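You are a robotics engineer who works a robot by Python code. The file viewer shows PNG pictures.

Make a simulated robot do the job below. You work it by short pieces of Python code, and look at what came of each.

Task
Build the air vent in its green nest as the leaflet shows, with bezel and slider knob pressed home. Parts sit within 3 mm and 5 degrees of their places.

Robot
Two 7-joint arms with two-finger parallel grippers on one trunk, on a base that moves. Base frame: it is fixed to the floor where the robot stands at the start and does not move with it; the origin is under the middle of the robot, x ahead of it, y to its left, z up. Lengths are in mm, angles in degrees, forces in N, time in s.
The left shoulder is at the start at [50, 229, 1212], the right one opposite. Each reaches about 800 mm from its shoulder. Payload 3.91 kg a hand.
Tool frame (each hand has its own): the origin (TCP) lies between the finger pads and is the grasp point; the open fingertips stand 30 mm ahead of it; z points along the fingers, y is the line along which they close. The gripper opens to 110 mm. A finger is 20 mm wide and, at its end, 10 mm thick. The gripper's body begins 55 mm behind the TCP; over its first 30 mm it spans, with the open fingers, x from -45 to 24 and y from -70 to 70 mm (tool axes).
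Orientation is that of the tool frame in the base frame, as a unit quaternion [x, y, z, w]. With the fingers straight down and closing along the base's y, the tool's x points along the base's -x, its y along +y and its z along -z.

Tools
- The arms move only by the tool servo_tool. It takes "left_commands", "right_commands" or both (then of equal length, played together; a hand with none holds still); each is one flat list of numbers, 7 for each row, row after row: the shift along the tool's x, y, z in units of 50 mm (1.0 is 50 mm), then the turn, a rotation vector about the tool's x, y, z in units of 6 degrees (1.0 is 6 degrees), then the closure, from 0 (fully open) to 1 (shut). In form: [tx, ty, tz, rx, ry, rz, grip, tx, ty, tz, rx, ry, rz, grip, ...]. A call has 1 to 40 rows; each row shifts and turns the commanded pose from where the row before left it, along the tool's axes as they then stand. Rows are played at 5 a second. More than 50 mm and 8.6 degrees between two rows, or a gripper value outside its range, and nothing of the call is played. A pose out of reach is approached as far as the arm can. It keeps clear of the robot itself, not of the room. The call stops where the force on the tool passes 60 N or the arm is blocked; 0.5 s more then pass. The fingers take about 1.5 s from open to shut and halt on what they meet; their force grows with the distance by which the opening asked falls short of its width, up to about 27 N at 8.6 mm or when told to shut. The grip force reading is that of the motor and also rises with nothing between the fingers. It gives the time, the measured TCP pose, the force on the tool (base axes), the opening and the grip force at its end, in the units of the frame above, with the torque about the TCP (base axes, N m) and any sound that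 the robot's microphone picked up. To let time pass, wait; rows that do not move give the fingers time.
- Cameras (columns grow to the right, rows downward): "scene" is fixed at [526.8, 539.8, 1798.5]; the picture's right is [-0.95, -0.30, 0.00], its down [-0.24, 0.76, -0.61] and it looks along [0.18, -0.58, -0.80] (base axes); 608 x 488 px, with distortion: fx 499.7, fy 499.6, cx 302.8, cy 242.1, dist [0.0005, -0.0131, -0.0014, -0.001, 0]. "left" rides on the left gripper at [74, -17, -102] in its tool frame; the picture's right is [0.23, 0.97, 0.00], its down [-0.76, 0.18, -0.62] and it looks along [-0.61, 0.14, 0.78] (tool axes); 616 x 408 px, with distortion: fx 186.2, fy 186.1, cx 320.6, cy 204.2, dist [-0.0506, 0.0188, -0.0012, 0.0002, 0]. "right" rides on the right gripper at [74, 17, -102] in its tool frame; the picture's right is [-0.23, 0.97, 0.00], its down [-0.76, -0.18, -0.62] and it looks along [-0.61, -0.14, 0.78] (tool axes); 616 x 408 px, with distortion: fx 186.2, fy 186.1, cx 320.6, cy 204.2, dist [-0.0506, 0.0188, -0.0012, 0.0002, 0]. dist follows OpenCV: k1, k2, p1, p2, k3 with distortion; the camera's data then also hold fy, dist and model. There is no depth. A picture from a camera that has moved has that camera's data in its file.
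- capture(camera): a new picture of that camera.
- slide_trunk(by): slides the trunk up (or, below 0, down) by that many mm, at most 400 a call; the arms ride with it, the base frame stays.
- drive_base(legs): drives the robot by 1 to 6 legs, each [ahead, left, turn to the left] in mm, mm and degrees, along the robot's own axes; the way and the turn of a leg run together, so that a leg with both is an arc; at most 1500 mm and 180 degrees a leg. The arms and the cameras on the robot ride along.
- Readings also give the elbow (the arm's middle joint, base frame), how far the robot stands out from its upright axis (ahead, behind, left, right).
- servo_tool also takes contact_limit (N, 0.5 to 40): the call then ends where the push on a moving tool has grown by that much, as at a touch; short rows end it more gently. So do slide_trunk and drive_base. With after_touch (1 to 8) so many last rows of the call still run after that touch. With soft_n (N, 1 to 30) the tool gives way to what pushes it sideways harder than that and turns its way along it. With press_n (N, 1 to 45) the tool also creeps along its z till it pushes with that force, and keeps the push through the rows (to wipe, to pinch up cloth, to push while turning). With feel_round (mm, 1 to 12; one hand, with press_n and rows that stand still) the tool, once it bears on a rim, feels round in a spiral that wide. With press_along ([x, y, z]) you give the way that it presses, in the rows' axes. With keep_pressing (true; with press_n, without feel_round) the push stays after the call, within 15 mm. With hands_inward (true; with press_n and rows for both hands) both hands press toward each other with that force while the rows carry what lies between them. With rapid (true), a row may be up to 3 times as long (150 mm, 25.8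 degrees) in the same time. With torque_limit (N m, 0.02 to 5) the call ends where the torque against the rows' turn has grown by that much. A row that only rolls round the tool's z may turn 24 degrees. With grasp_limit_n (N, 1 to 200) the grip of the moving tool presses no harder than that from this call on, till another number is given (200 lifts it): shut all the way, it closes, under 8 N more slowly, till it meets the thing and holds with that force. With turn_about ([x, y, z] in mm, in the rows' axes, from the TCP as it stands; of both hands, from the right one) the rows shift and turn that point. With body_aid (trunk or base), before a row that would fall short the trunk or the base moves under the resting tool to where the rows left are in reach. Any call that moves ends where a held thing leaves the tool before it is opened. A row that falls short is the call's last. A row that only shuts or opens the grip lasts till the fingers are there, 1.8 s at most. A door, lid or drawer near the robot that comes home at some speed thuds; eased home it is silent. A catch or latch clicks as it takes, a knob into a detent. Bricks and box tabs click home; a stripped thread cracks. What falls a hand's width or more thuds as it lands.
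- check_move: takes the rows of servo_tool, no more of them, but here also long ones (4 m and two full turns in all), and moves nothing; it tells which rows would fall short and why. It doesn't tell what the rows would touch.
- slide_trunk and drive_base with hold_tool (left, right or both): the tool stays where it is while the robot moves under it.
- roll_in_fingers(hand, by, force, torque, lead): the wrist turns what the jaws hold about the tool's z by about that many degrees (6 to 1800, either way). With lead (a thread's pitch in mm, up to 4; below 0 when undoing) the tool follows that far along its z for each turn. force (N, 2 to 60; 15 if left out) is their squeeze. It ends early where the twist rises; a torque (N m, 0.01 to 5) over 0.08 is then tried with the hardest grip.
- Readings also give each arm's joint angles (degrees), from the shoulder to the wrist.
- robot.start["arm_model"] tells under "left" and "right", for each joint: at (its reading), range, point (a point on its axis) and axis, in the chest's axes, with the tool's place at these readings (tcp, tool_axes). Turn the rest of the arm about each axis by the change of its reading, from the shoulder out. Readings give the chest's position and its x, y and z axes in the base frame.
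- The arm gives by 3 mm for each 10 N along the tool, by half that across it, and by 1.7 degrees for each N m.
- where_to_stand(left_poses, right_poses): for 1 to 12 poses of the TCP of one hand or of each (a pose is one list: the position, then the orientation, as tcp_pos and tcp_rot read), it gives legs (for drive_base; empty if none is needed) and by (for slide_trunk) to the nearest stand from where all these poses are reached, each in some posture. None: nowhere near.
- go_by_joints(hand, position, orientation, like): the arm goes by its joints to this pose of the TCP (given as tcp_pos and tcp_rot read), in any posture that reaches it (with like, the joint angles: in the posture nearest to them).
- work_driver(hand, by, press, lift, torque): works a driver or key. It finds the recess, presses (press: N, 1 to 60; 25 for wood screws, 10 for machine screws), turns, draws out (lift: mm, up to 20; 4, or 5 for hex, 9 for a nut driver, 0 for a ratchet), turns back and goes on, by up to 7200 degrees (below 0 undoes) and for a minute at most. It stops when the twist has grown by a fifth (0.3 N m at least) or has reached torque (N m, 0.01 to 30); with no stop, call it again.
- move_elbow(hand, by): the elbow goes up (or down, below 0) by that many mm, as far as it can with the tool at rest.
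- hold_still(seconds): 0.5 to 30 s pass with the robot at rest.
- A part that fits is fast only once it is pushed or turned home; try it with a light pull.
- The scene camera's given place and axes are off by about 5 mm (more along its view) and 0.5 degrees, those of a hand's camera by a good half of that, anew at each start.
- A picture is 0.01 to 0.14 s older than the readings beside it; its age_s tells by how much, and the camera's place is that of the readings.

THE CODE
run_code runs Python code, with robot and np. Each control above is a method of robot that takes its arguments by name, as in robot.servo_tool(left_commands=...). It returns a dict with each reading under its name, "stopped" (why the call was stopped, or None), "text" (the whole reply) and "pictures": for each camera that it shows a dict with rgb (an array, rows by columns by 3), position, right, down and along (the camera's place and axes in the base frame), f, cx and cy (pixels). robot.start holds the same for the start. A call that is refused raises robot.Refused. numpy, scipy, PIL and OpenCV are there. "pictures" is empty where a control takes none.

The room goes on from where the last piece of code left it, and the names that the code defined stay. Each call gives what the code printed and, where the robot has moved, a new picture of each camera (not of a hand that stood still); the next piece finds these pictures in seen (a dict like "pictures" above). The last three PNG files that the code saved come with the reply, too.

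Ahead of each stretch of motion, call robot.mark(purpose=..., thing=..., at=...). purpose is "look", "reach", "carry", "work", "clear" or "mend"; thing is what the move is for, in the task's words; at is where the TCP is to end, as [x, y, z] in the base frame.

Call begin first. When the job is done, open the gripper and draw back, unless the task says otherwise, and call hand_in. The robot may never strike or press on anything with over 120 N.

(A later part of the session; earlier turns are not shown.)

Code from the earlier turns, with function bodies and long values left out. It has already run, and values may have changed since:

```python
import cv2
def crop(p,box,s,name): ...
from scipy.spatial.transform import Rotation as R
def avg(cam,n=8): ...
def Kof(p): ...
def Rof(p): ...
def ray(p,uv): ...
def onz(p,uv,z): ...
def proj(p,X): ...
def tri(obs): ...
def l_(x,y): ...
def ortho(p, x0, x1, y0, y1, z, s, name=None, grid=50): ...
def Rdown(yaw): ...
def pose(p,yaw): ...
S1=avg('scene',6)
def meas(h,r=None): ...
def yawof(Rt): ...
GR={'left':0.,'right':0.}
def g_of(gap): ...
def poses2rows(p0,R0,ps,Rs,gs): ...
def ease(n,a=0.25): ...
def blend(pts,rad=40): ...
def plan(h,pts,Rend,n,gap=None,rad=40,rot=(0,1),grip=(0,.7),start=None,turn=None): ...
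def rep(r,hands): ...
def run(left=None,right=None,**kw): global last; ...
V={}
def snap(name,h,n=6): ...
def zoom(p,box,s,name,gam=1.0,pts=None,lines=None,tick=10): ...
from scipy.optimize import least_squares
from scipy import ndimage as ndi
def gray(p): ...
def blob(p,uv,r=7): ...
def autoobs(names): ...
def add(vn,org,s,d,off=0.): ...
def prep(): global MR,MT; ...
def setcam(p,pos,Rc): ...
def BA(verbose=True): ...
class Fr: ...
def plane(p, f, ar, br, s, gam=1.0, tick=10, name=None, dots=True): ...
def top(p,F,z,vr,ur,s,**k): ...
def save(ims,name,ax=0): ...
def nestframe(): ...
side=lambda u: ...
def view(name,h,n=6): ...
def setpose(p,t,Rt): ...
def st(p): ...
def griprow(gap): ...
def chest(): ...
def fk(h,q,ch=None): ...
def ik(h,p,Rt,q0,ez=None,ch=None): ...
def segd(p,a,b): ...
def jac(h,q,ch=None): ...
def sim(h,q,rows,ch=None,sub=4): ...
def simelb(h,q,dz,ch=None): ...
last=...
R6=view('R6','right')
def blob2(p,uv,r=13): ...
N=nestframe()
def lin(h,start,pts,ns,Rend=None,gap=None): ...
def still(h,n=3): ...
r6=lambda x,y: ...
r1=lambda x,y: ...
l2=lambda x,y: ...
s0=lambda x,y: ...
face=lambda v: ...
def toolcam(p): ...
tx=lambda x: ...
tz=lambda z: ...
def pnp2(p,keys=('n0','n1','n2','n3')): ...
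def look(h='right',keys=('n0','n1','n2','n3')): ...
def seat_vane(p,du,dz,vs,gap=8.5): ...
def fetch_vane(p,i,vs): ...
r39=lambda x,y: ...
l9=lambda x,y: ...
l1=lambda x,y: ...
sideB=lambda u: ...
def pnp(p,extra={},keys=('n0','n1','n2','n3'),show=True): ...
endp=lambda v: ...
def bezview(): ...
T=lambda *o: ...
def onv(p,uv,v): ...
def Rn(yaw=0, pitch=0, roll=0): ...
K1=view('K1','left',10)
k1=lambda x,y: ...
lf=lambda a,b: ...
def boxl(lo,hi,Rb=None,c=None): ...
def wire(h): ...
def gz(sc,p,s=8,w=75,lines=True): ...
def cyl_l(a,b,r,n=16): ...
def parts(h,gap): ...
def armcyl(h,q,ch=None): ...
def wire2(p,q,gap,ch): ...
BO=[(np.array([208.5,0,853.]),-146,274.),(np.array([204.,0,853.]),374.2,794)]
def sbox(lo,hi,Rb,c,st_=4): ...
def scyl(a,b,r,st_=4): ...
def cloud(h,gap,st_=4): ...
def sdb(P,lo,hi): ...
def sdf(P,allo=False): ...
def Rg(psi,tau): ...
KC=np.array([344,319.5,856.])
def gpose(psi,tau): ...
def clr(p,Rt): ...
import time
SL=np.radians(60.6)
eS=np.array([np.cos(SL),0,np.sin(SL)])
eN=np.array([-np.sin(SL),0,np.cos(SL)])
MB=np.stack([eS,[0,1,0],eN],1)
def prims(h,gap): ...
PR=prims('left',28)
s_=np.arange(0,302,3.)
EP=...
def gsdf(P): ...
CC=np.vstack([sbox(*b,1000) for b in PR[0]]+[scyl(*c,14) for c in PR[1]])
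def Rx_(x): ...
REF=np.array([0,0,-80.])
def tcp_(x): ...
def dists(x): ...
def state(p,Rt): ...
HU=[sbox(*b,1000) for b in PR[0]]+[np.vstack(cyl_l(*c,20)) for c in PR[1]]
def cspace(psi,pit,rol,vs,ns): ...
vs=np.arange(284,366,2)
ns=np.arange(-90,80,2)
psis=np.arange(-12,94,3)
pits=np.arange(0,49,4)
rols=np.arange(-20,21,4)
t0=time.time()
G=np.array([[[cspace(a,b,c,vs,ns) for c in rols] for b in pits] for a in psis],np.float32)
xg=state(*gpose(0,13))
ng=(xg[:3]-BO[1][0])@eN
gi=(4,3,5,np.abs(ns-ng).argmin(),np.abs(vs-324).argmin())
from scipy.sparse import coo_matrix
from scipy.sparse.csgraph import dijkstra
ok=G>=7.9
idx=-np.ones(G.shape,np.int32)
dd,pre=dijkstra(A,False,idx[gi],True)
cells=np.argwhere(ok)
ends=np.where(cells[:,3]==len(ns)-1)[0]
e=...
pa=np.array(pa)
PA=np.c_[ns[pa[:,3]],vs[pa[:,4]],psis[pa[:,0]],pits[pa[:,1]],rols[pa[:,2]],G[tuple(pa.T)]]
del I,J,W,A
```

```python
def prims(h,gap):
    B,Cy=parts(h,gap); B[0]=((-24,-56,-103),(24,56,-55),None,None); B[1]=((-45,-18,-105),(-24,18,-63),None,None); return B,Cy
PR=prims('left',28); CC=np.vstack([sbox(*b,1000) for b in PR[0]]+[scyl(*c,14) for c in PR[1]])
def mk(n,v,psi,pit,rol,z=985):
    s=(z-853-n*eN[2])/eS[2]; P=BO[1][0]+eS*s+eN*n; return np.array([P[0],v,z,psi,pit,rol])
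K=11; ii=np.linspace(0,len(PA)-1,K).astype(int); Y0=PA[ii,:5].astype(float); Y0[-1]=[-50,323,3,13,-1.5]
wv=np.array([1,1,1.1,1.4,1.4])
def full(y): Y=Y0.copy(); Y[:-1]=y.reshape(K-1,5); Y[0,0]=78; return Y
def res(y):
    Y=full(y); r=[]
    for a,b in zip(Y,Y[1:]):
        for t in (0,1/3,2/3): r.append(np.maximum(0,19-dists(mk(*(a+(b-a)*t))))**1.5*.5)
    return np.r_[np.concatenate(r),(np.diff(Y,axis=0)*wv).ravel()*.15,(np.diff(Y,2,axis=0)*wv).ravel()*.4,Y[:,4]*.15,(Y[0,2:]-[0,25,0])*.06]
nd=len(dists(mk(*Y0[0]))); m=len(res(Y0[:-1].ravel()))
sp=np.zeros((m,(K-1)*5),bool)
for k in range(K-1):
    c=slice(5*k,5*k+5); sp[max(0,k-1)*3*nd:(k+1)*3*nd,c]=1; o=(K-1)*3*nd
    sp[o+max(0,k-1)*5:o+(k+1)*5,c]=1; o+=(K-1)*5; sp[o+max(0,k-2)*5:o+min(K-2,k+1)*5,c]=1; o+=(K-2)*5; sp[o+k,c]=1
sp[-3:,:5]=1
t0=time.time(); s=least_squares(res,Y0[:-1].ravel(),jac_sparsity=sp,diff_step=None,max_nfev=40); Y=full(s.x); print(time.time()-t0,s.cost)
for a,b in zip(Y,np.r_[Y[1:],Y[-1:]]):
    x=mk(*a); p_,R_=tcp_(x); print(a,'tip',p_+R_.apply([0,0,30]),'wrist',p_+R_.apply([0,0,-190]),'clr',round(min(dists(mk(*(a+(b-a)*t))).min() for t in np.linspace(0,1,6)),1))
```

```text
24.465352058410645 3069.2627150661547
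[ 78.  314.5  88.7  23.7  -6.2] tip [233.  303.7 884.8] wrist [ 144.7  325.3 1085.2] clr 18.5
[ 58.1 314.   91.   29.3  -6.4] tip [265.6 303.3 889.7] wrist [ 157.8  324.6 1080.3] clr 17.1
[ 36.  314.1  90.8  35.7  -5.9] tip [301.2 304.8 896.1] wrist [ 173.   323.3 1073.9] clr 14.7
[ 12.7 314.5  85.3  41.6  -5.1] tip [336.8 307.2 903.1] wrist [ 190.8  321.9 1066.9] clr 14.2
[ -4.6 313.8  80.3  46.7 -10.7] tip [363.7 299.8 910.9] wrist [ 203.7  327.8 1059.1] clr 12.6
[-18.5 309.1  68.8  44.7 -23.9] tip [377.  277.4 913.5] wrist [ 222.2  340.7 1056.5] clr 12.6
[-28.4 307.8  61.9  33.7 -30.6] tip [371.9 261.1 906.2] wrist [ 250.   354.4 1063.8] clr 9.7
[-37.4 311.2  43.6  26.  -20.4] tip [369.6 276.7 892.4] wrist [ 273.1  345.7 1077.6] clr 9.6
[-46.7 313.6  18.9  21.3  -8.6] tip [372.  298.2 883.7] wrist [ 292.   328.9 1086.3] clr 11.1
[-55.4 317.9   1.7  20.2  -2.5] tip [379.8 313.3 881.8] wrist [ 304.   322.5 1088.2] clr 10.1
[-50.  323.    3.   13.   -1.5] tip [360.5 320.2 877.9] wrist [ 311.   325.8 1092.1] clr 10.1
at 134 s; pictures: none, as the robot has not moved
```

```python
def prims(h,gap):
    B,Cy=parts(h,gap); B[0]=((-24,-55,-103),(24,55,-55),None,None); B[1]=((-45,-18,-105),(-24,18,-63),None,None)
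    B+=[((-38,-31,-103),(-24,31,-61),None,None),((-31,-43,-103),(-24,43,-58),None,None)]; return B,Cy
PR=prims('left',28); CC=np.vstack([sbox(*b,1000) for b in PR[0]]+[scyl(*c,14) for c in PR[1]])
Y0=Y.copy(); Y0[:,3]=np.minimum(Y0[:,3],28); Y0[:,4]=np.maximum(Y0[:,4],-20); Y0[-1]=[-50,322.5,2,13.5,-1.5]
def res(y):
    Y=full(y); r=[]
    for a,b in zip(Y,Y[1:]):
        for t in (0,1/3,2/3): r.append(np.maximum(0,14-dists(mk(*(a+(b-a)*t))))**1.5*.7)
    return np.r_[np.concatenate(r),(np.diff(Y,axis=0)*wv).ravel()*.3,(np.diff(Y,2,axis=0)*wv).ravel()*.8,Y[:,4]*.25,(Y[0,2:]-[0,25,0])*.12]
nd=len(dists(mk(*Y0[0]))); m=len(res(Y0[:-1].ravel()))
sp=np.zeros((m,(K-1)*5),bool)
for k in range(K-1):
    c=slice(5*k,5*k+5); sp[max(0,k-1)*3*nd:(k+1)*3*nd,c]=1; o=(K-1)*3*nd
    sp[o+max(0,k-1)*5:o+(k+1)*5,c]=1; o+=(K-1)*5; sp[o+max(0,k-2)*5:o+min(K-2,k+1)*5,c]=1; o+=(K-2)*5; sp[o+k,c]=1
sp[-3:,:5]=1
s=least_squares(res,Y0[:-1].ravel(),jac_sparsity=sp,max_nfev=45); Y=full(s.x)
def mkz(y,ztip=880):
    x=mk(*y); p_,R_=tcp_(x); return mk(*y,z=985+ztip-(p_+R_.apply([0,0,30]))[2])
for a,b in zip(Y,np.r_[Y[1:],Y[-1:]]):
    p_,R_=tcp_(mkz(a)); print(a,'tip',p_+R_.apply([0,0,30]),'wrist',p_+R_.apply([0,0,-190]),'clr',round(min(dists(mkz(a+(b-a)*t)).min() for t in np.linspace(0,1,6)),1))
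def armclr(q,ch=None): return [round(float(sdf(N.l(scyl(*c,6))).min())) for c in armcyl('left',q,ch)]
c0,C0=chest()
for du_,dv_ in ((70,80),(85,110),(60,60)):
    ch=(c0+N.R.apply([du_,dv_,0]),C0); q=np.array(last['left_joint angles']); print(du_,dv_)
    for a in Y[[0,3,5,7,8,9,10]]:
        p_,R_=tcp_(mkz(a)); q,e=ik('left',N.w(p_),N.R*R_,q,1130,ch); print('  ',q,round(e,1),armclr(q,ch))
    q,e=ik('left',N.w([-8,13,940]),Rn(0,13),q,1130,ch); print('   nest',q,round(e,1))
```

```text
[ 78.  324.2  75.9  31.6   0.6] tip [240.1 325.1 880. ] wrist [ 124.9  323.3 1067.4] clr 21.0
[ 56.4 322.5  78.3  31.8  -2.5] tip [265.1 318.3 880. ] wrist [ 149.1  326.6 1066.8] clr 13.6
[ 35.4 320.3  79.7  31.9  -6. ] tip [289.1 310.5 880. ] wrist [ 172.7  330.1 1065.6] clr 13.3
[ 15.5 317.1  79.1  31.7 -10.2] tip [311.1 300.5 880. ] wrist [ 195.4  333.7 1064.1] clr 12.2
[ -2.4 313.1  75.7  30.9 -15.3] tip [329.7 288.2 880. ] wrist [ 216.7  338.  1062.1] clr 11.4
[-17.4 309.5  69.1  29.  -21.2] tip [343.1 274.8 880. ] wrist [ 236.3  344.2 1059.4] clr 11.7
[-29.2 310.4  57.8  26.6 -24. ] tip [352.6 270.4 880. ] wrist [ 254.   350.3 1059.7] clr 10.7
[-38.1 311.9  42.9  24.7 -19.5] tip [361.9 278.5 880. ] wrist [ 270.1  345.3 1068.4] clr 10.6
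[-45.  313.   26.3  22.1 -11.7] tip [368.4 292.4 880. ] wrist [ 285.8  333.6 1079.7] clr 11.5
[-51.2 314.9  12.2  18.6  -5.6] tip [371.5 304.8 880. ] wrist [ 301.4  325.  1087.6] clr 9.5
[-50.  322.5   2.   13.5  -1.5] tip [362.5 319.7 880. ] wrist [ 311.2  325.3 1093.8] clr 9.5
70 80
   [  63.9   54.5  -84.9  107.4 -138.    62.7  -41.2] 0.0 [108, 87, 92, 121]
   [  67.7   46.8  -85.3   89.6 -124.5   49.7  -46.1] 0.0 [69, 84, 82, 99]
   [  69.4   41.7  -85.9   77.1 -105.4   41.9  -68.2] 0.0 [29, 73, 80, 90]
   [  70.6   36.4  -83.8   66.7  -98.1   48.1 -104.6] 0.0 [8, 51, 90, 89]
   [  71.2   32.7  -81.4   62.2 -104.3   56.4 -122.2] 0.0 [10, 43, 99, 92]
   [  71.7   28.9  -79.1   56.6 -108.3   63.8 -139.1] 0.0 [12, 36, 105, 94]
   [  71.8   26.9  -76.7   52.8 -110.3   71.2 -152.5] 0.0 [9, 31, 106, 96]
   nest [  74.6    0.8  -97.1  115.4 -118.8   95.6  -65.5] 0.0
85 110
   [  65.8   51.8  -88.3  110.8 -140.5   66.   -34.9] 0.0 [106, 84, 88, 111]
   [  68.4   45.2  -87.5   93.8 -128.7   51.9  -38.8] 0.0 [69, 82, 82, 93]
   [  69.8   40.8  -87.6   82.1 -111.5   42.5  -59.2] 0.0 [29, 69, 80, 87]
   [  70.8   36.1  -85.4   72.4 -103.1   47.9  -96.2] 0.0 [7, 47, 90, 88]
   [  71.4   32.5  -83.1   68.1 -107.7   56.7 -114.7] 0.0 [9, 39, 99, 92]
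   [  71.8   29.   -81.1   62.9 -110.3   64.3 -132. ] 0.0 [10, 32, 102, 94]
   [  71.9   27.2  -79.    59.6 -111.1   71.8 -145.5] 0.0 [8, 27, 97, 95]
   nest [  74.5   -5.7  -97.6  111.3 -118.2   96.1  -63.2] 0.0
60 60
   [  62.8   55.9  -82.7  104.8 -136.1   60.6  -45.5] 0.0 [107, 89, 95, 129]
   [  67.2   47.6  -84.    86.4 -121.3   48.4  -51.2] 0.0 [69, 85, 83, 104]
   [  69.3   41.9  -84.9   73.3 -101.1   41.8  -74.5] 0.0 [29, 76, 81, 93]
   [  70.6   36.2  -82.8   62.2  -94.7   48.5 -110.4] 0.0 [7, 53, 90, 90]
   [  71.2   32.4  -80.1   57.5 -102.1   56.4 -127.6] 0.0 [11, 45, 100, 92]
   [  71.7   28.3  -77.5   51.5 -107.    63.6 -144.3] 0.0 [13, 38, 107, 95]
   [  71.8   26.   -74.6   47.3 -110.1   71.  -157.6] 0.0 [10, 34, 110, 98]
   nest [  74.6    5.2  -96.7  117.8 -119.3   95.2  -67.5] 0.0
at 134 s; pictures: none, as the robot has not moved
```

```python
print(REF,KC,eS,eN)
sc=view('sc','scene'); kl=view('K2','left'); kr=view('Rr','right')
from PIL import Image
Image.fromarray(np.clip(sc['rgb'],0,255).astype('uint8')).resize((1216,976),Image.LANCZOS).save('a.png')
Image.fromarray(np.clip(kl['rgb'],0,255).astype('uint8')).resize((1232,816),Image.LANCZOS).save('b.png')
for k in range(len(Y)):
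    x=mkz(Y[k]); p_,R_=tcp_(x); print(k,p_.round(1),(p_+R_.apply([0,0,30])).round(1),dists(x).min().round(1))
```

```text
[  0.   0. -80.] [344.  319.5 856. ] [0.5 0.  0.9] [-0.9  0.   0.5]
K2 tm [864.1 -30.9 962.3] N [184.2 326.1 962.3] ypr [-12.31, -24.46, -0.15]
Rr tm [ 590.4 -545.8  998.4] N [  27.8 -235.7  998.4] ypr [-12.65, -0.25, 0.1]
0 [224.4 324.9 905.6] [240.1 325.1 880. ] 32.2
1 [249.2 319.5 905.5] [265.1 318.3 880. ] 21.0
2 [273.2 313.1 905.3] [289.1 310.5 880. ] 13.6
3 [295.3 305.  905.1] [311.1 300.5 880. ] 13.7
4 [314.3 295.  904.8] [329.7 288.2 880. ] 12.2
5 [328.6 284.2 904.5] [343.1 274.8 880. ] 11.8
6 [339.2 281.3 904.5] [352.6 270.4 880. ] 11.7
7 [349.4 287.6 905.7] [361.9 278.5 880. ] 10.8
8 [357.1 298.  907.2] [368.4 292.4 880. ] 11.5
9 [362.  307.6 908.3] [371.5 304.8 880. ] 12.6
10 [355.5 320.5 909.2] [362.5 319.7 880. ] 9.5
at 134 s; pictures: a.png, b.png
```

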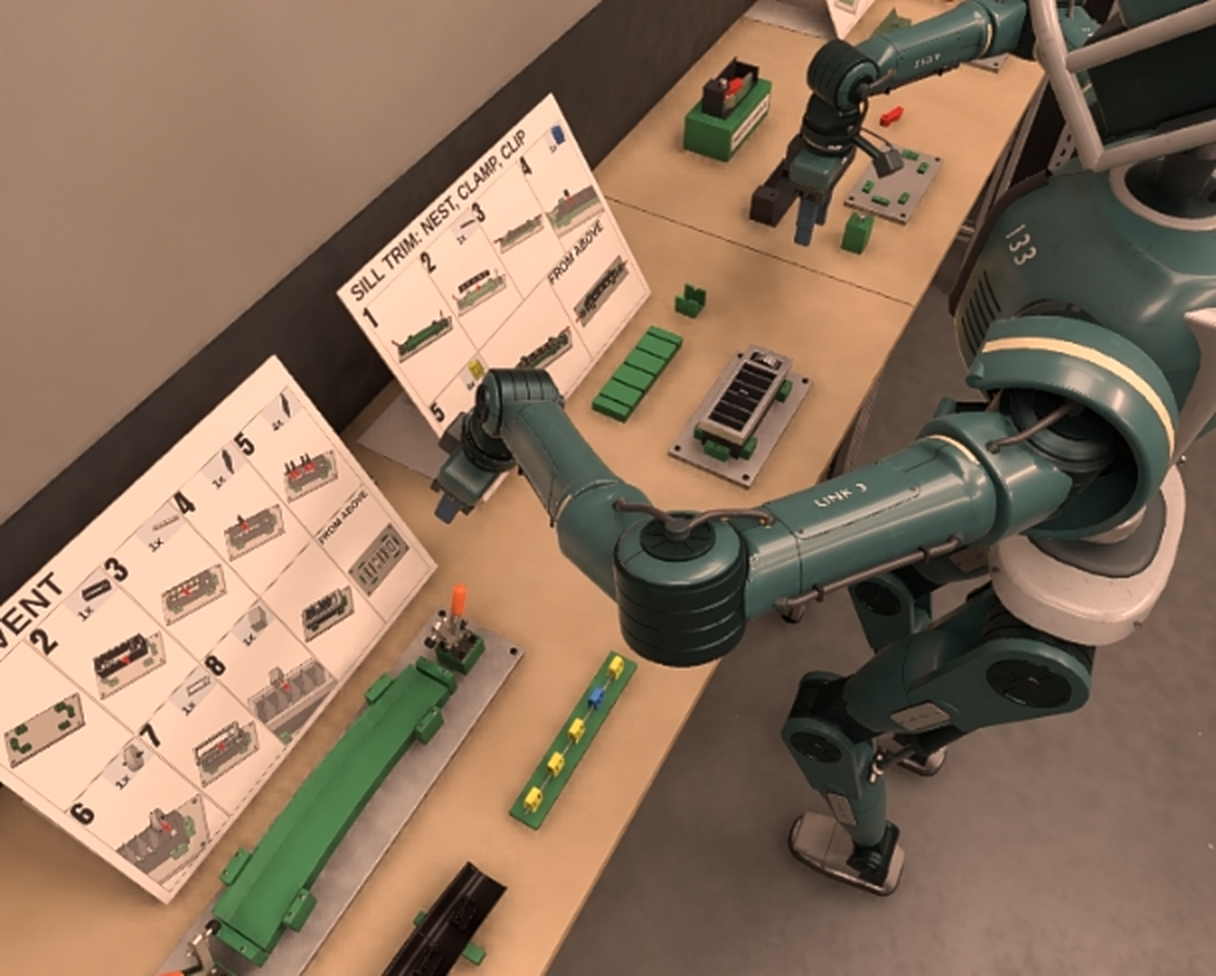

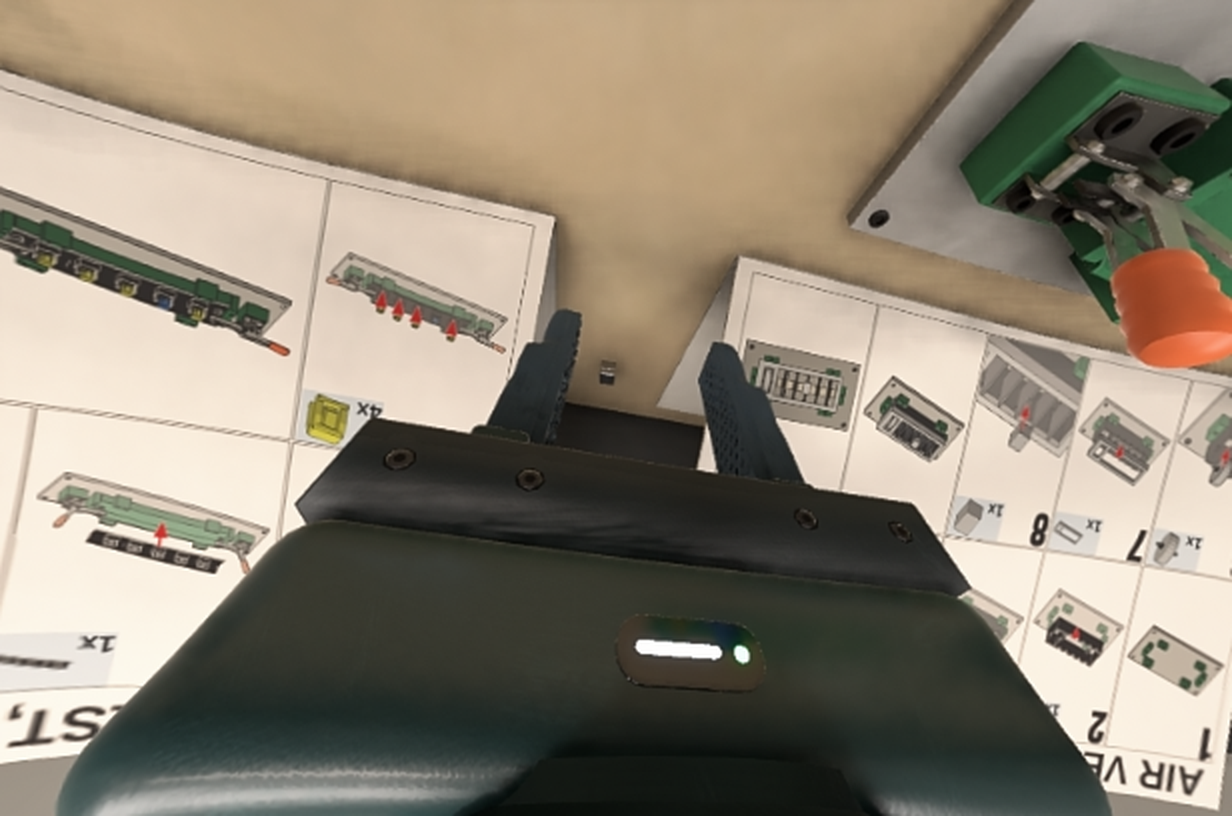

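```python
robot.mark(purpose='reach',thing='slider knob',at=[float(x) for x in N.w(gpose(2,13.5)[0])])
r=robot.drive_base(legs=[[70,80,0]],hold_tool='left'); last=r; rep(r,['left','right'])
print(r['text'])
print(N.l(meas('left')[0]),N.l(meas('right')[0]))
```

```text
t 136.6 stopped: None chest [349.8, -176.1, 1212.7]
left [863.6 -32.8 963.8] ypr [-12.34, -24.63, -0.01] F [-0.2, 0.2, -0.1] M [0.0, -0.04, -0.02] gap 52.1 gf 0.0 q [100.3, 56.7, -117.7, 116.8, -117.8, 59.6, -110.6]
right [ 674.6 -485.1  997.9] ypr [-12.63, -0.22, 0.14] F [0.1, -0.7, 0.2] M [0.0, -0.03, 0.04] gap 39.2 gf 0.0 q [79.0, 60.2, -82.0, 121.6, -95.6, 91.4, -118.4]
time: 136.6
left_tcp_pos: [863.6, -32.8, 963.8]
left_tcp_rot: [0.105, 0.971, -0.023, 0.212]
left_wrist_force: [-0.2, 0.2, -0.1]
left_moment: [0.0, -0.04, -0.02]
left_finger_gap: 52.1
left_grip_force: 0.0
left_joint angles: [100.3, 56.7, -117.7, 116.8, -117.8, 59.6, -110.6]
left_elbow: [677.4, 242.9, 1239.7]
right_tcp_pos: [674.6, -485.1, 997.9]
right_tcp_rot: [0.11, 0.994, 0.001, 0.002]
right_wrist_force: [0.1, -0.7, 0.2]
right_moment: [0.0, -0.03, 0.04]
right_finger_gap: 39.2
right_grip_force: 0.0
right_joint angles: [79.0, 60.2, -82.0, 121.6, -95.6, 91.4, -118.4]
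right_elbow: [460.4, -697.1, 1185.8]
trunk travel left (down, up): [-433.0, 70.0]
robot x, y, heading: [348.3, -170.6, -11.8]
stands out: [496.0, 295.0, 548.0, 551.0]
chest position: [349.8, -176.1, 1212.7]
chest axes: [[0.9784, -0.2068, 0.0003], [0.2068, 0.9784, 0.0004], [-0.0004, -0.0003, 1.0]]
[184.1 324.1 963.8] [  96.9 -158.2  997.9]
at 137 s; pictures: scene, right, left
```

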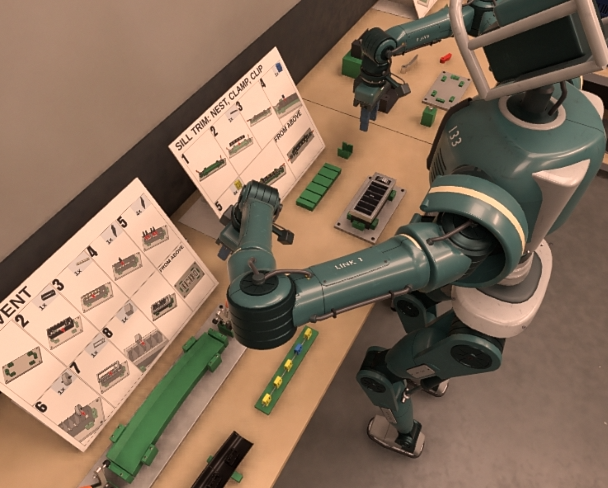

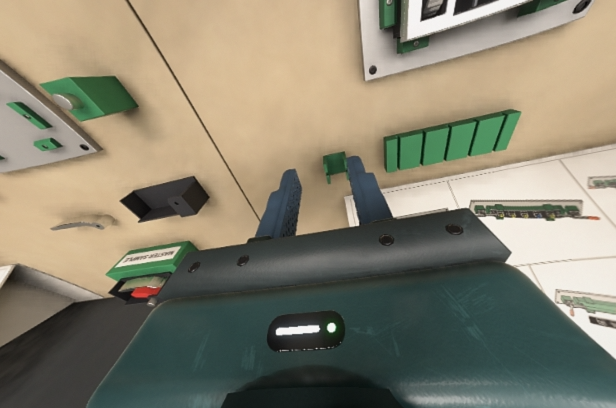

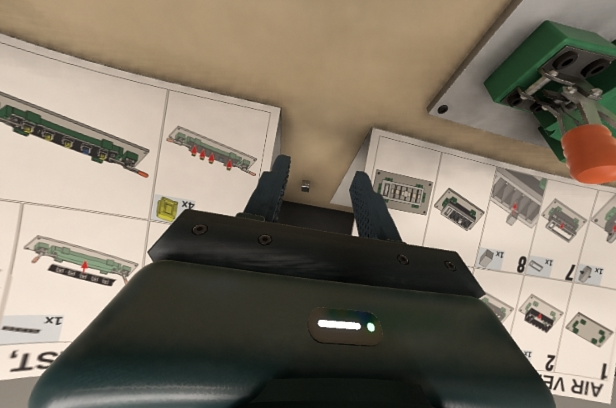

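```python
k3=view('K3','left')
def board_lines():
    L=[]
    for o,v0,v1 in BO:
        o=np.array(o,float)
        P=[o+MB@np.array([s,v,0]) for s,v in ((0,v0),(0,v1),(300,v1),(300,v0),(0,v0))]
        L.append(P)
    return L
print(BO,MB)
def edge_lines():
    L=[]
    for o,v0,v1 in BO:
        o=np.array(o,float); 
        vv=v0 if abs(v0+o[1]-324)<abs(v1+o[1]-324) else v1
        d=np.sign(vv+o[1]-324)
        L.append(N.w(np.array([o+MB@np.array([s,v,0]) for s,v in ((0,vv+d*80),(0,vv),(100,vv),(200,vv))])))
    return L
save([zoom(V[k],(220,90,420,220),5,None,lines=edge_lines(),pts=[N.w(KC)]) for k in ('K2','K3')],'a.png')
from scipy.interpolate import CubicSpline
XK=np.array([mkz(y) for y in Y])
p0,R0=meas('left'); x0=state(N.l(p0),N.R.inv()*R0); print(x0,XK[0])
q=np.array(last['left_joint angles'])
for f in np.linspace(0,1,11):
    x=x0+(XK[0]-x0)*f; p_,R_=tcp_(x); q,e=ik('left',N.w(p_),N.R*R_,q)
    print(round(f,1),p_.round(),dists(x).min().round(1),q.round(),round(e,1),armclr(q))
for x in XK:
    p_,R_=tcp_(x); q,e=ik('left',N.w(p_),N.R*R_,q)
    print(p_.round(),dists(x).min().round(1),q.round(),round(e,1),armclr(q))
p_,R_=gpose(2,13.5); q,e=ik('left',N.w(p_),N.R*R_,q); print(p_.round(1),dists(state(p_,R_)).min().round(1),q.round(),round(e,1),armclr(q))
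```

```text
K3 tm [863.7 -33.4 963.4] N [184.4 323.5 963.4] ypr [-12.29, -24.56, -0.05]
[(array([208.5,   0. , 853. ]), -146, 274.0), (array([204.,   0., 853.]), 374.2, 794)] [[ 0.5  0.  -0.9]
 [ 0.   1.   0. ]
 [ 0.9  0.   0.5]]
[ 150.8  324.1 1036.5    0.1   24.6    0. ] [182.5 324.2 973.7  75.9  31.6   0.6]
0.0 [184. 324. 964.] 48.5 [ 100.   57. -118.  117. -118.   60. -111.] 0.0 [158, 160, 179, 210]
0.1 [188. 324. 958.] 43.9 [  99.   57. -117.  116. -120.   59. -103.] 0.0 [152, 153, 172, 204]
0.2 [192. 324. 952.] 39.7 [  97.   57. -116.  115. -121.   59.  -95.] 0.0 [146, 147, 166, 197]
0.3 [196. 324. 946.] 35.9 [  95.   56. -115.  115. -123.   58.  -87.] 0.0 [141, 141, 159, 191]
0.4 [200. 324. 940.] 32.6 [  93.   56. -114.  114. -125.   58.  -79.] 0.0 [135, 135, 152, 185]
0.5 [204. 325. 935.] 28.8 [  91.   56. -113.  113. -127.   58.  -71.] 0.0 [129, 129, 145, 178]
0.6 [208. 325. 929.] 27.1 [  89.   55. -111.  112. -128.   57.  -64.] 0.0 [124, 122, 138, 172]
0.7 [212. 325. 923.] 27.8 [  87.   55. -110.  111. -130.   57.  -56.] 0.0 [119, 116, 132, 165]
0.8 [216. 325. 917.] 28.6 [  85.   55. -109.  110. -132.   56.  -48.] 0.0 [114, 110, 125, 158]
0.9 [220. 325. 911.] 29.6 [  83.   55. -107.  109. -133.   56.  -41.] 0.0 [110, 104, 117, 152]
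1.0 [224. 325. 906.] 32.2 [  81.   54. -106.  108. -135.   56.  -33.] 0.0 [105, 97, 110, 145]
[224. 325. 906.] 32.2 [  81.   54. -106.  108. -135.   56.  -33.] 0.0 [105, 97, 110, 145]
[249. 319. 905.] 21.0 [  80.   52. -104.  102. -131.   52.  -34.] 0.0 [105, 96, 105, 137]
[273. 313. 905.] 13.6 [  80.   49. -103.   96. -127.   47.  -36.] 0.0 [90, 94, 101, 130]
[295. 305. 905.] 13.7 [  79.   47. -101.   90. -120.   43.  -41.] 0.0 [69, 93, 99, 123]
[314. 295. 905.] 12.2 [  78.   44. -100.   84. -112.   39.  -50.] 0.0 [48, 91, 96, 116]
[329. 284. 904.] 11.8 [  76.   42.  -97.   77. -100.   37.  -67.] 0.0 [29, 75, 91, 107]
[339. 281. 905.] 11.7 [ 75.  40. -94.  72. -91.  39. -87.] 0.0 [12, 61, 89, 100]
[349. 288. 906.] 10.8 [  77.   37.  -95.   67.  -91.   43. -104.] 0.0 [8, 52, 100, 106]
[357. 298. 907.] 11.5 [  80.   33.  -98.   63.  -93.   49. -121.] 0.0 [10, 45, 117, 117]
[362. 308. 908.] 12.6 [  81.   30. -100.   57.  -93.   55. -137.] 0.0 [11, 38, 118, 125]
[356. 320. 909.] 9.5 [  82.   28. -101.   53.  -92.   62. -151.] 0.0 [9, 34, 115, 130]
[340.5 319.4 883. ] 8.6 [  81.   29. -103.   57.  -95.   60. -146.] 0.0 [12, 36, 114, 117]
at 137 s; pictures: a.png
```

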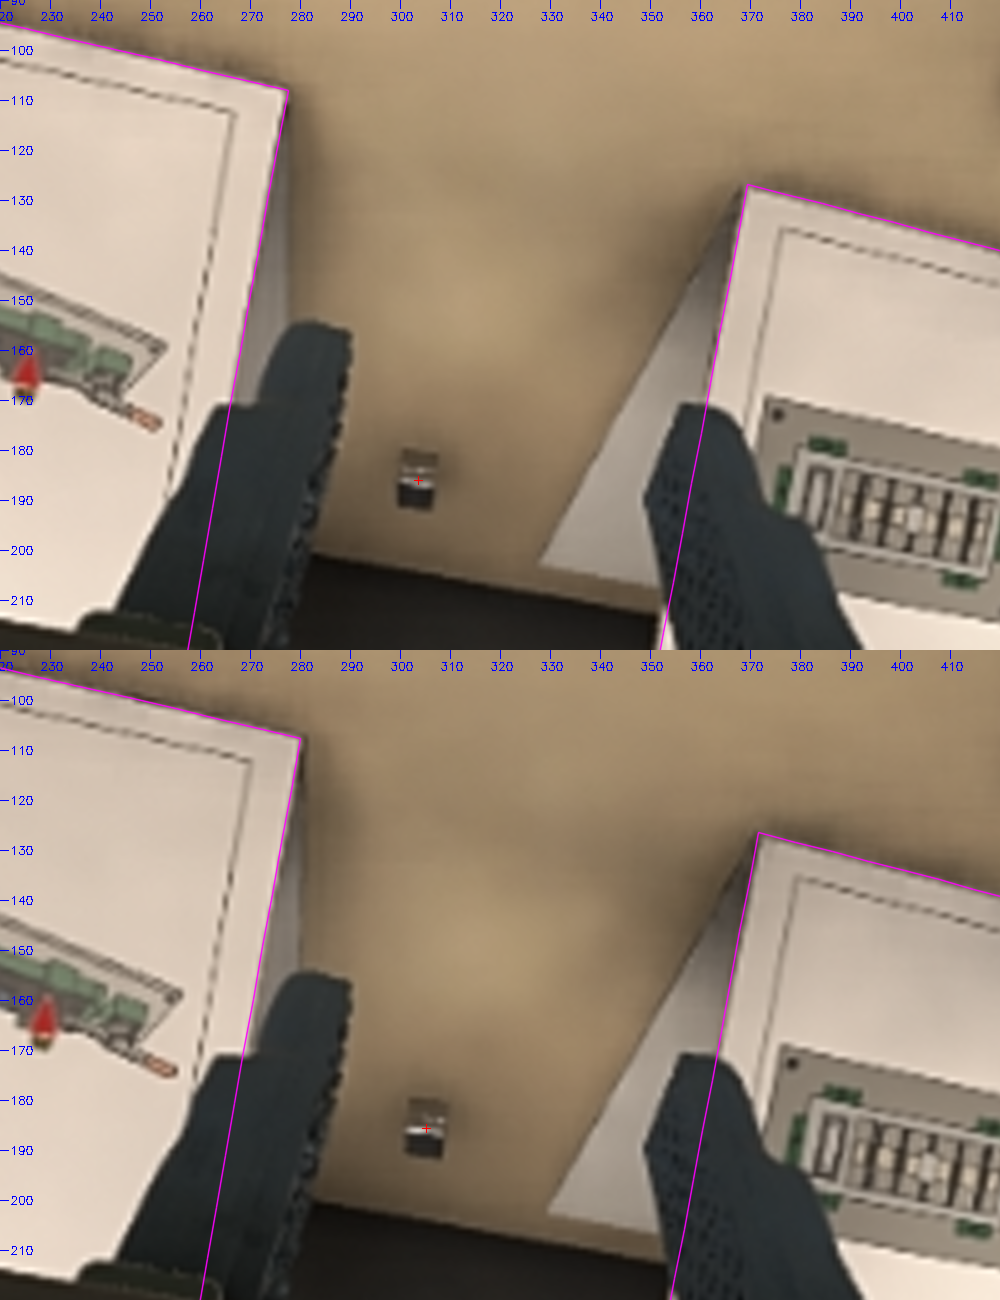

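```python
from scipy.interpolate import PchipInterpolator
def dense(XS,m=400,kind='cubic'):
    XS=np.array(XS); w=np.array([1,1,1,2.,2.,2.])
    s=np.r_[0,np.cumsum(np.linalg.norm(np.diff(XS,axis=0)*w,axis=1))]
    f=(CubicSpline(s,XS,bc_type='natural') if kind=='cubic' else PchipInterpolator(s,XS))
    return f,s[-1]
def xrows(XS,n,gap=None,eased=True,kind='pchip',start=None,h='left'):
    f,L=dense(XS,kind=kind); e=ease(n) if eased else (np.arange(n)+1)/n
    X=f(e*L); PP=[tcp_(x) for x in X]
    p0,R0=start or meas(h); g1=GR[h] if gap is None else g_of(gap)
    rows=poses2rows(p0,R0,[N.w(a) for a,b in PP],[N.R*b for a,b in PP],GR[h]+(g1-GR[h])*np.clip(e/.6,0,1))
    A=np.array(rows).reshape(-1,7)
    print('max step',(np.linalg.norm(A[:,:3],axis=1).max()*50).round(1),(np.linalg.norm(A[:,3:6],axis=1).max()*6).round(1),'min clr',min(dists(x).min() for x in f(np.linspace(0,L,80))).round(1))
    return rows
def xnow(h='left'):
    p0,R0=meas(h); return state(N.l(p0),N.R.inv()*R0)
rows=xrows([xnow(),XK[0],XK[1]],16,gap=28)
print(robot.check_move(left_commands=rows)['text'])
run(left=rows)
print(xnow().round(1),XK[1].round(1))
```

```text
max step 10.4 9.6 min clr 21.0
every row is in reach
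Traceback (most recent call last):
  File "code92", line 19, in <module>
    run(left=rows)
    ~~~^^^^^^^^^^^
  File "code11", line 58, in run
    r=robot.servo_tool(**a,**kw); last=r
Refused: row 4 steps farther than a row can; nothing moved
at 137 s; pictures: scene
```

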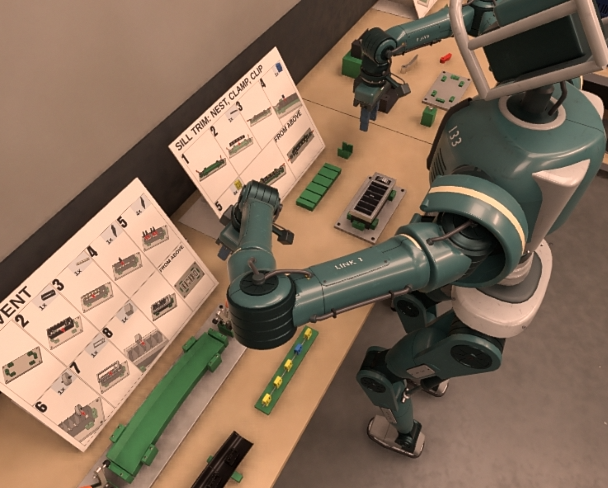

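```python
rows=xrows([xnow(),XK[0],XK[1]],19,gap=28)
run(left=rows)
print(xnow().round(1),XK[1].round(1))
k4=view('K4','left'); sc=view('sc','scene')
u=proj(k4,N.w(KC))[0]; print(u)
zoom(k4,(0,0,616,408),2,'a.png',lines=edge_lines(),pts=[N.w(KC)],tick=50)
zoom(k4,(int(u[0])-35,int(u[1])-30,int(u[0])+35,int(u[1])+30),12,'b.png',gam=.7,pts=[N.w(KC)])
zoom(sc,(130,140,330,320),5,'c.png',lines=edge_lines())
```

```text
max step 9.2 7.9 min clr 21.0
t 140.8 stopped: None chest [349.3, -175.0, 1214.7]
left [925.9 -50.7 906.3] ypr [67.57, -3.45, -31.72] F [-0.2, -0.4, 0.2] M [-0.01, 0.0, 0.01] gap 28.0 gf 0.1 q [79.1, 51.9, -102.9, 101.7, -131.3, 51.8, -34.1]
  > left joints allow a turn about the tool's z of: [160.0, -260.0]
[206.7 323.3 974.2  78.2  31.8  -2.8] [207.1 322.5 973.4  78.3  31.8  -2.5]
K4 tm [925.7 -50.7 905.8] N [248.6 320.  905.8] ypr [67.58, -3.39, -31.77]
[270.5 146.7]
at 141 s; pictures: scene, left, a.png, b.png, c.png
```

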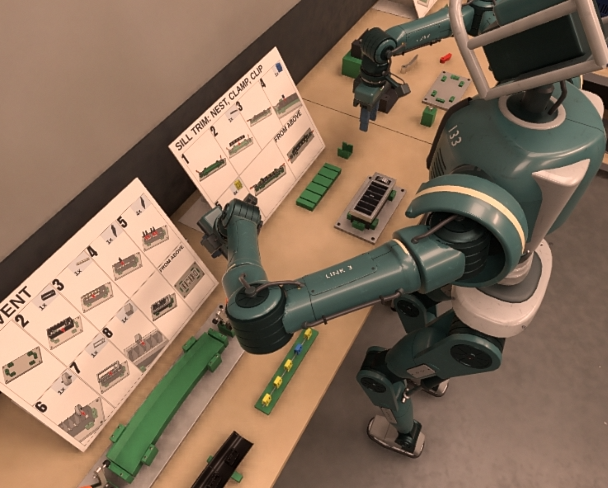

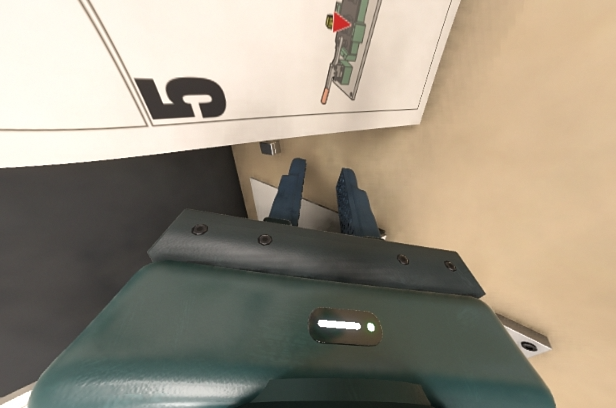

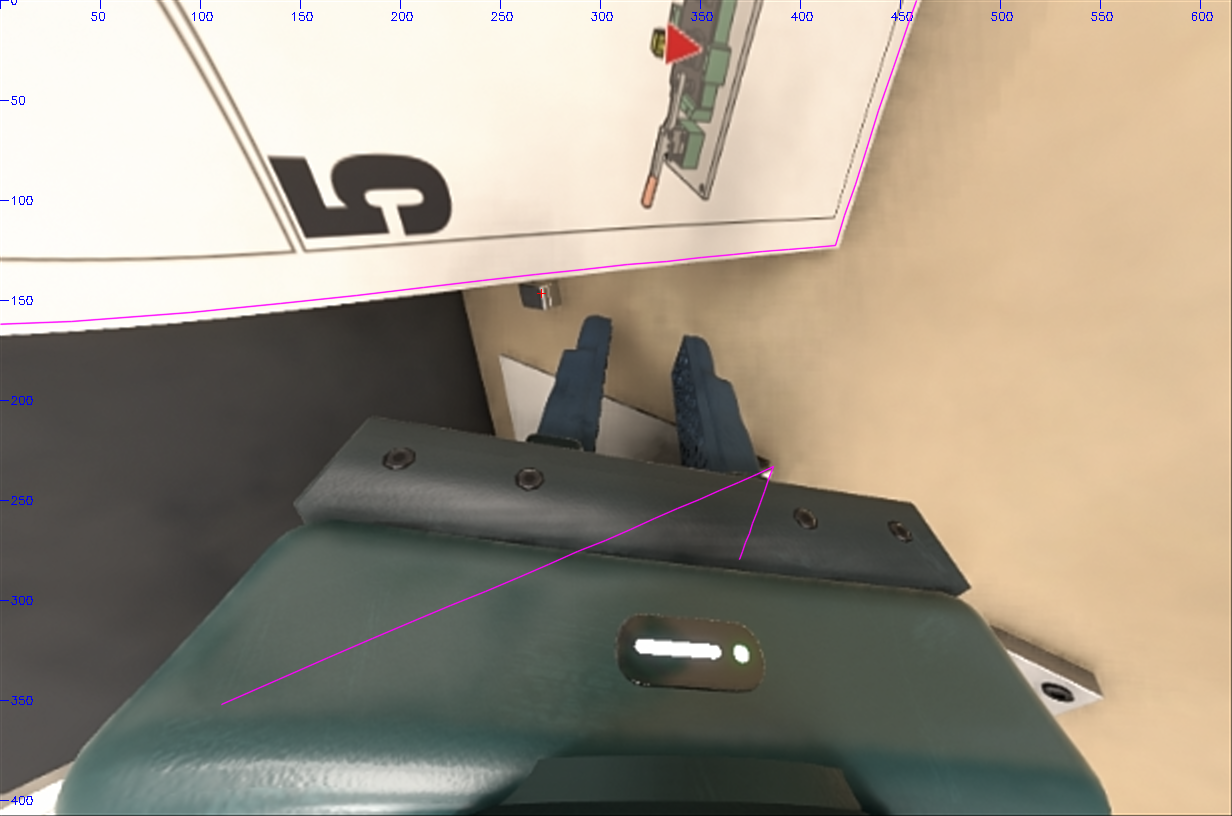

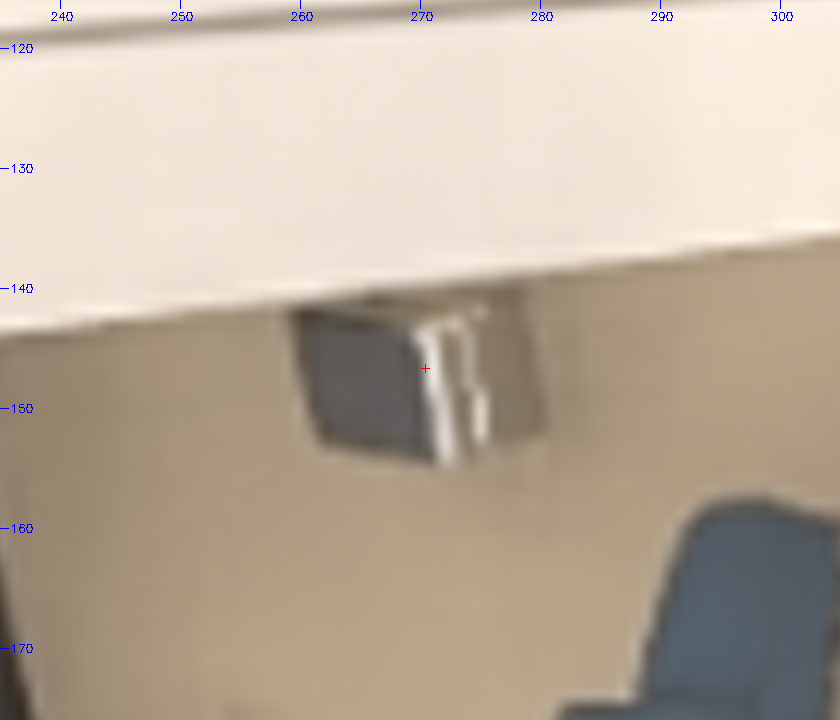

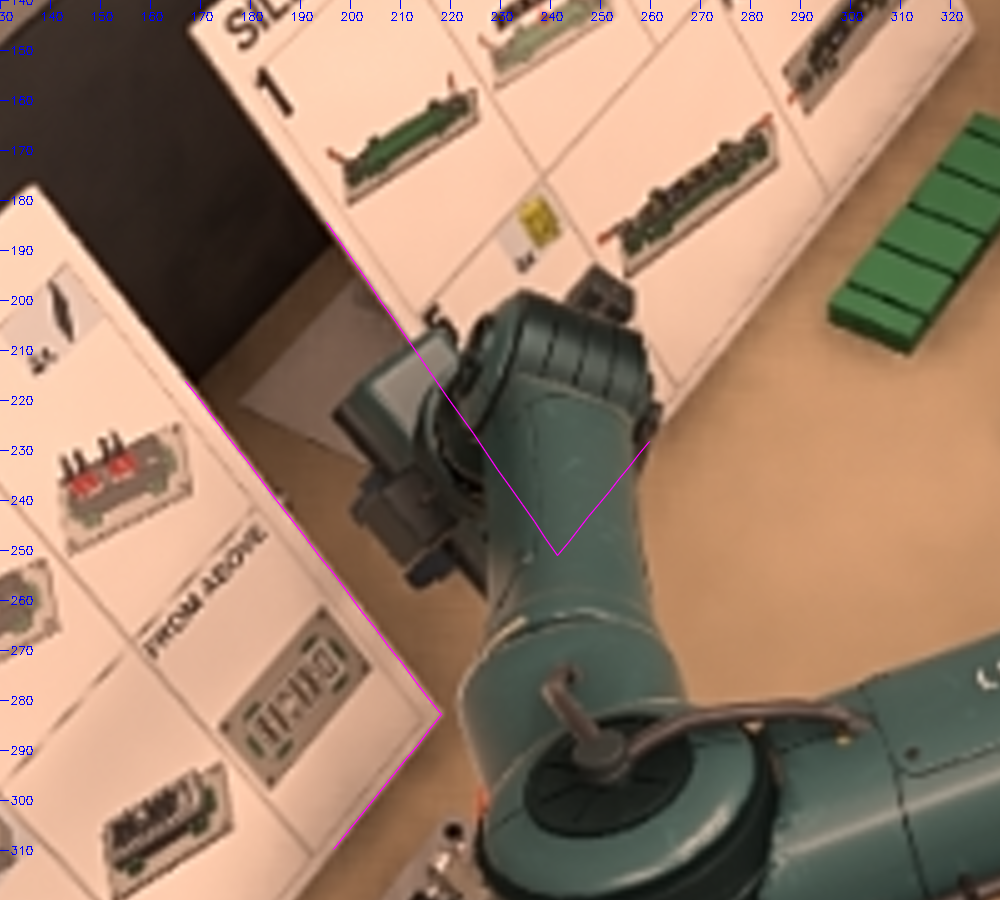

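```python
print(PR)
for z in (859,861,863):
    print(z,[N.l(onz(k4,u,z)).round(1) for u in [(259.3,141.7),(261.8,153),(272.5,154.7),(270.3,143.3)]])
print([N.l(onz(k4,u,849)).round(1) for u in [(280.5,152),(278.5,140.5)]])
def boxlines(lo,hi):
    import itertools
    C=np.array(list(itertools.product(*zip(lo,hi))),float)
    return [C[[i,j]] for i in range(8) for j in range(i) if bin(i^j).count('1')==1]
def glines(h='left'):
    p,Rt=meas(h); L=[]
    for lo,hi,Rb,c in PR[0]:
        for l in boxlines(lo,hi):
            if Rb is not None: l=Rb.apply(l)+c
            L.append(p+Rt.apply(l))
    return L
zoom(sc,(170,170,290,290),8,'c.png',gam=.6,lines=edge_lines()+glines())
# board edge: intersect picture edge with board plane
g=k4['f32'].mean(2)
for x in (20,60,100,150,200,225,250,300,350,400):
    col=g[110:190,x]; d=-np.diff(col); 
    y0=int(np.interp(x,[0,418],[167,123]))-110; w=d[y0-5:y0+5].clip(0); y=110+y0-5+.5+(w**2*np.arange(10)).sum()/(w**2).sum()
    a=N.l(onz(k4,(x,y),900)); c=N.l(np.array(k4['position'])); t=((BO[0][0]-c)@eN)/((a-c)@eN); print(x,round(y,1),(c+t*(a-c)).round(1))
np.set_printoptions(linewidth=200)
for x in XK: print(dists(x).round())
```

```text
([((-24, -55, -103), (24, 55, -55), None, None), ((-45, -18, -105), (-24, 18, -63), None, None), ((-13, -13, -20), (13, 13, 1), Rotation.from_matrix(array([[ 0.2, -0.8, -0.6],
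                            [ 1. ,  0.2,  0.1],
                            [-0. , -0.6,  0.8]])), array([  73.1,  -17.5, -103.3])), ((-10, -24.5, 2), (10, -14.0, 30.5), None, None), ((-12, -28.5, -40), (12, -14.0, 2), None, None), ((-15, -34.0, -55), (15, -14.0, -40), None, None), ((-10, 14.0, 2), (10, 24.5, 30.5), None, None), ((-12, 14.0, -40), (12, 28.5, 2), None, None), ((-15, 14.0, -55), (15, 34.0, -40), None, None), ((-38, -31, -103), (-24, 31, -61), None, None), ((-31, -43, -103), (-24, 43, -58), None, None)], [((0, 0, -103), (0, 0, -135), 33), ((0, 0, -135), (0, 0, -165), 30), ((30, -7, -118), (75, -17, -112), 6)])
859 [array([[357.2, 316. , 859. ]]), array([[355.7, 328.4, 859. ]]), array([[339.1, 326.5, 859. ]]), array([[340.6, 314.3, 859. ]])]
861 [array([[354.9, 315. , 861. ]]), array([[353.4, 327.3, 861. ]]), array([[337. , 325.4, 861. ]]), array([[338.5, 313.4, 861. ]])]
863 [array([[352.6, 314. , 863. ]]), array([[351.1, 326.2, 863. ]]), array([[335. , 324.3, 863. ]]), array([[336.4, 312.5, 863. ]])]
[array([[336.5, 325.8, 849. ]]), array([[338.1, 313.4, 849. ]])]
20 166.5 [[ 291.9  275.4 1000.9]]
60 163.5 [[288.6 275.3 995.2]]
100 159.7 [[284.6 275.2 988. ]]
150 154.4 [[278.3 275.3 976.9]]
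200 148.1 [[270.6 275.2 963.2]]
225 145.4 [[266.2 275.3 955.4]]
250 141.9 [[261.4 275.1 946.8]]
300 136.2 [[250.1 275.2 926.9]]
350 130.5 [[235.8 275.  901.5]]
400 125.5 [[216.7 275.  867.5]]
[ 39.  49.  89.  51.  91. 151.  35.  43.  32.  41.  43.  50.  45.  33.  47.  36.  68.  57.  82.  47.  74.  46.  94.  91. 122. 119. 107. 133. 141. 137.  32.  34. 165.  61. 111.  97.]
[ 21.  39.  76.  30.  70. 138.  35.  51.  29.  45.  28.  43.  38.  41.  36.  38.  48.  44.  71.  29.  66.  33.  75.  70. 103.  98.  85. 116. 121. 116.  21.  29. 141.  70. 117.  95.]
[ 14.  34.  68.  15.  50. 127.  43.  67.  28.  48.  24.  43.  36.  53.  31.  43.  32.  41.  65.  21.  63.  27.  56.  51.  84.  77.  66. 103. 103.  95.  14.  14. 117.  83. 127.  95.]
[ 14.  34.  63.  14.  34. 121.  56.  85.  29.  58.  23.  49.  42.  71.  27.  49.  24.  43.  62.  21.  62.  27.  39.  35.  67.  57.  48.  93.  86.  74.  22.  14.  95.  99. 138.  74.]
[ 12.  34.  60.  13.  22. 118.  69. 105.  36.  73.  25.  61.  53.  90.  25.  60.  21.  49.  60.  20.  60.  27.  25.  26.  53.  40.  33.  87.  71.  54.  15.  14.  76. 116. 144.  54.]
[ 12.  30.  60.  12.  17. 117.  80. 123.  45.  89.  33.  76.  63. 107.  30.  72.  22.  58.  60.  17.  60.  23.  16.  21.  42.  26.  22.  84.  60.  35.  13.  12.  62. 130. 151.  35.]
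[ 13.  16.  63.  22.  15. 113.  87. 134.  53.  99.  40.  86.  72. 115.  42.  78.  33.  62.  61.  18.  60.  15.  14.  13.  37.  16.  16.  79.  54.  19.  12.  14.  52. 140. 155.  19.]
[ 11.  14.  60.  34.  14. 105.  93. 139.  60. 106.  47.  94.  84. 117.  57.  80.  46.  65.  56.  28.  53.  21.  14.  14.  30.  14.  12.  75.  44.  12.  12.  14.  44. 152. 169.  12.]
[ 11.  16.  54.  44.  15.  92.  97. 137.  65. 110.  52. 100.  97. 112.  69.  78.  59.  63.  49.  37.  46.  31.  14.  19.  20.  19.  12.  71.  30.  13.  12.  19.  41. 159. 176.  13.]
[ 14.  13.  53.  55.  13.  76. 100. 132.  68. 106.  55.  97. 106. 109.  80.  76.  70.  62.  49.  48.  47.  43.  13.  22.  16.  23.  17.  64.  17.  14.  13.  13.  41. 173. 184.  14.]
[  9.  12.  54.  56.  25.  59.  93. 117.  64.  93.  50.  85. 108.  99.  86.  69.  78.  55.  48.  51.  45.  48.  17.  19.  20.  20.  33.  53.  15.  11.  10.  12.  43. 155. 183.  11.]
at 141 s; pictures: c.png
```

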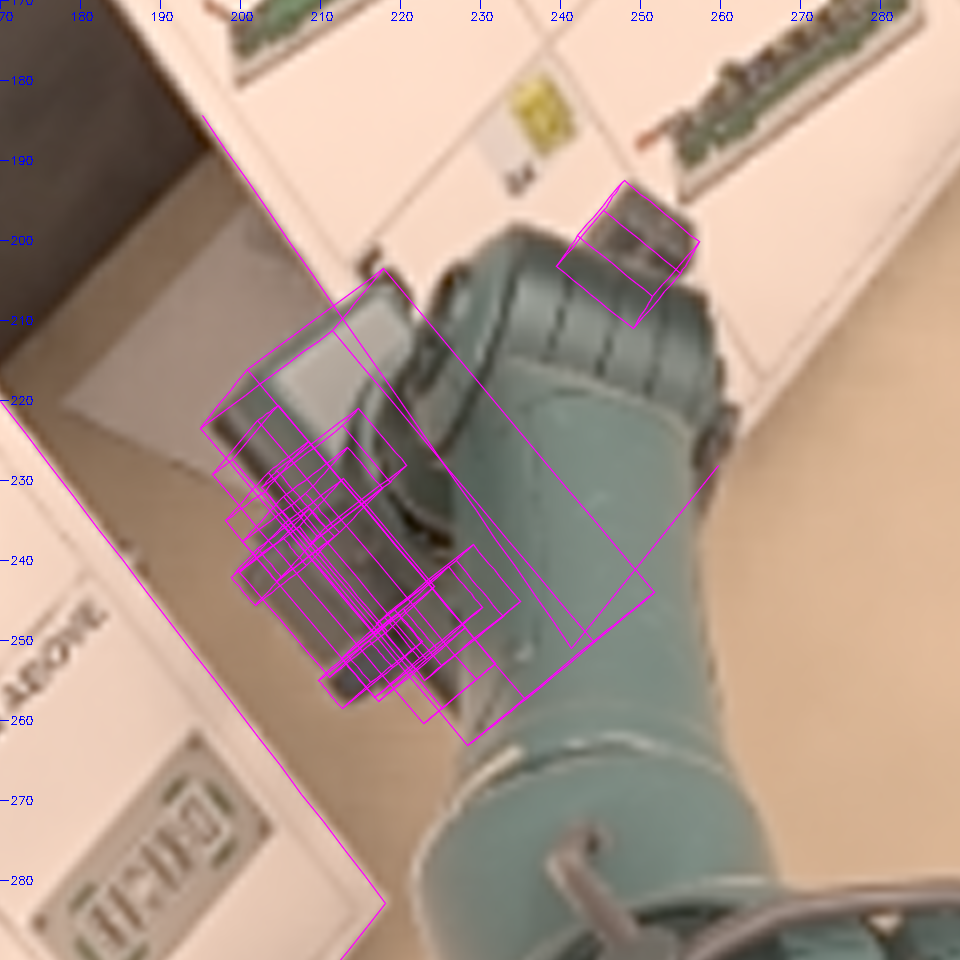

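```python
BO[0]=(BO[0][0],-146,275.2)
KC=np.array([345.9,320.3,855.])
XK2=XK.copy(); XK2[:,1]+=.6
pg,Rg_=gpose(3,13.5); xg=state(pg,Rg_); print(xg,dists(xg).min())
rows=xrows([xnow()]+list(XK2[2:]),32,kind='cubic')
c=robot.check_move(left_commands=rows)['text']; print(c)
if 'every row' in c:
    run(left=rows,contact_limit=4)
    print(xnow().round(1),XK2[-1].round(1),dists(xnow()).min(),armclr(last['left_joint angles']))
    k5=view('K5','left'); sc=view('sc','scene')
    u=proj(k5,N.w(KC))[0]; print(u)
    zoom(k5,(int(u[0])-45,int(u[1])-35,int(u[0])+45,int(u[1])+45),10,'b.png',gam=.7,pts=[N.w(KC)])
    zoom(sc,(110,120,310,300),5,'c.png',lines=edge_lines())
```

```text
[323.7 319.1 960.8   3.1  13.5   0.7] 6.629486357511105
max step 9.5 5.3 min clr 9.5
every row is in reach
t 148.8 stopped: None chest [349.0, -175.5, 1211.1]
left [1031.2  -72.9  907.5] ypr [-9.82, -13.2, -1.99] F [1.0, -0.7, 0.7] M [-0.02, -0.02, -0.01] gap 28.0 gf 0.1 q [82.9, 26.9, -101.7, 52.4, -90.8, 61.7, -150.6]
  > left joints allow a turn about the tool's z of: [20.0, -320.0]
[338.1 323.  985.3   2.2  13.3  -1.4] [336.9 323.1 986.9   2.   13.5  -1.5] 9.589953150556582 [10, 33, 113, 130]
K5 tm [1031.   -73.6  907.5] N [356.4 320.3 907.5] ypr [-9.77, -13.16, -2.06]
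[329.8 140.7]
at 149 s; pictures: scene, left, b.png, c.png
```

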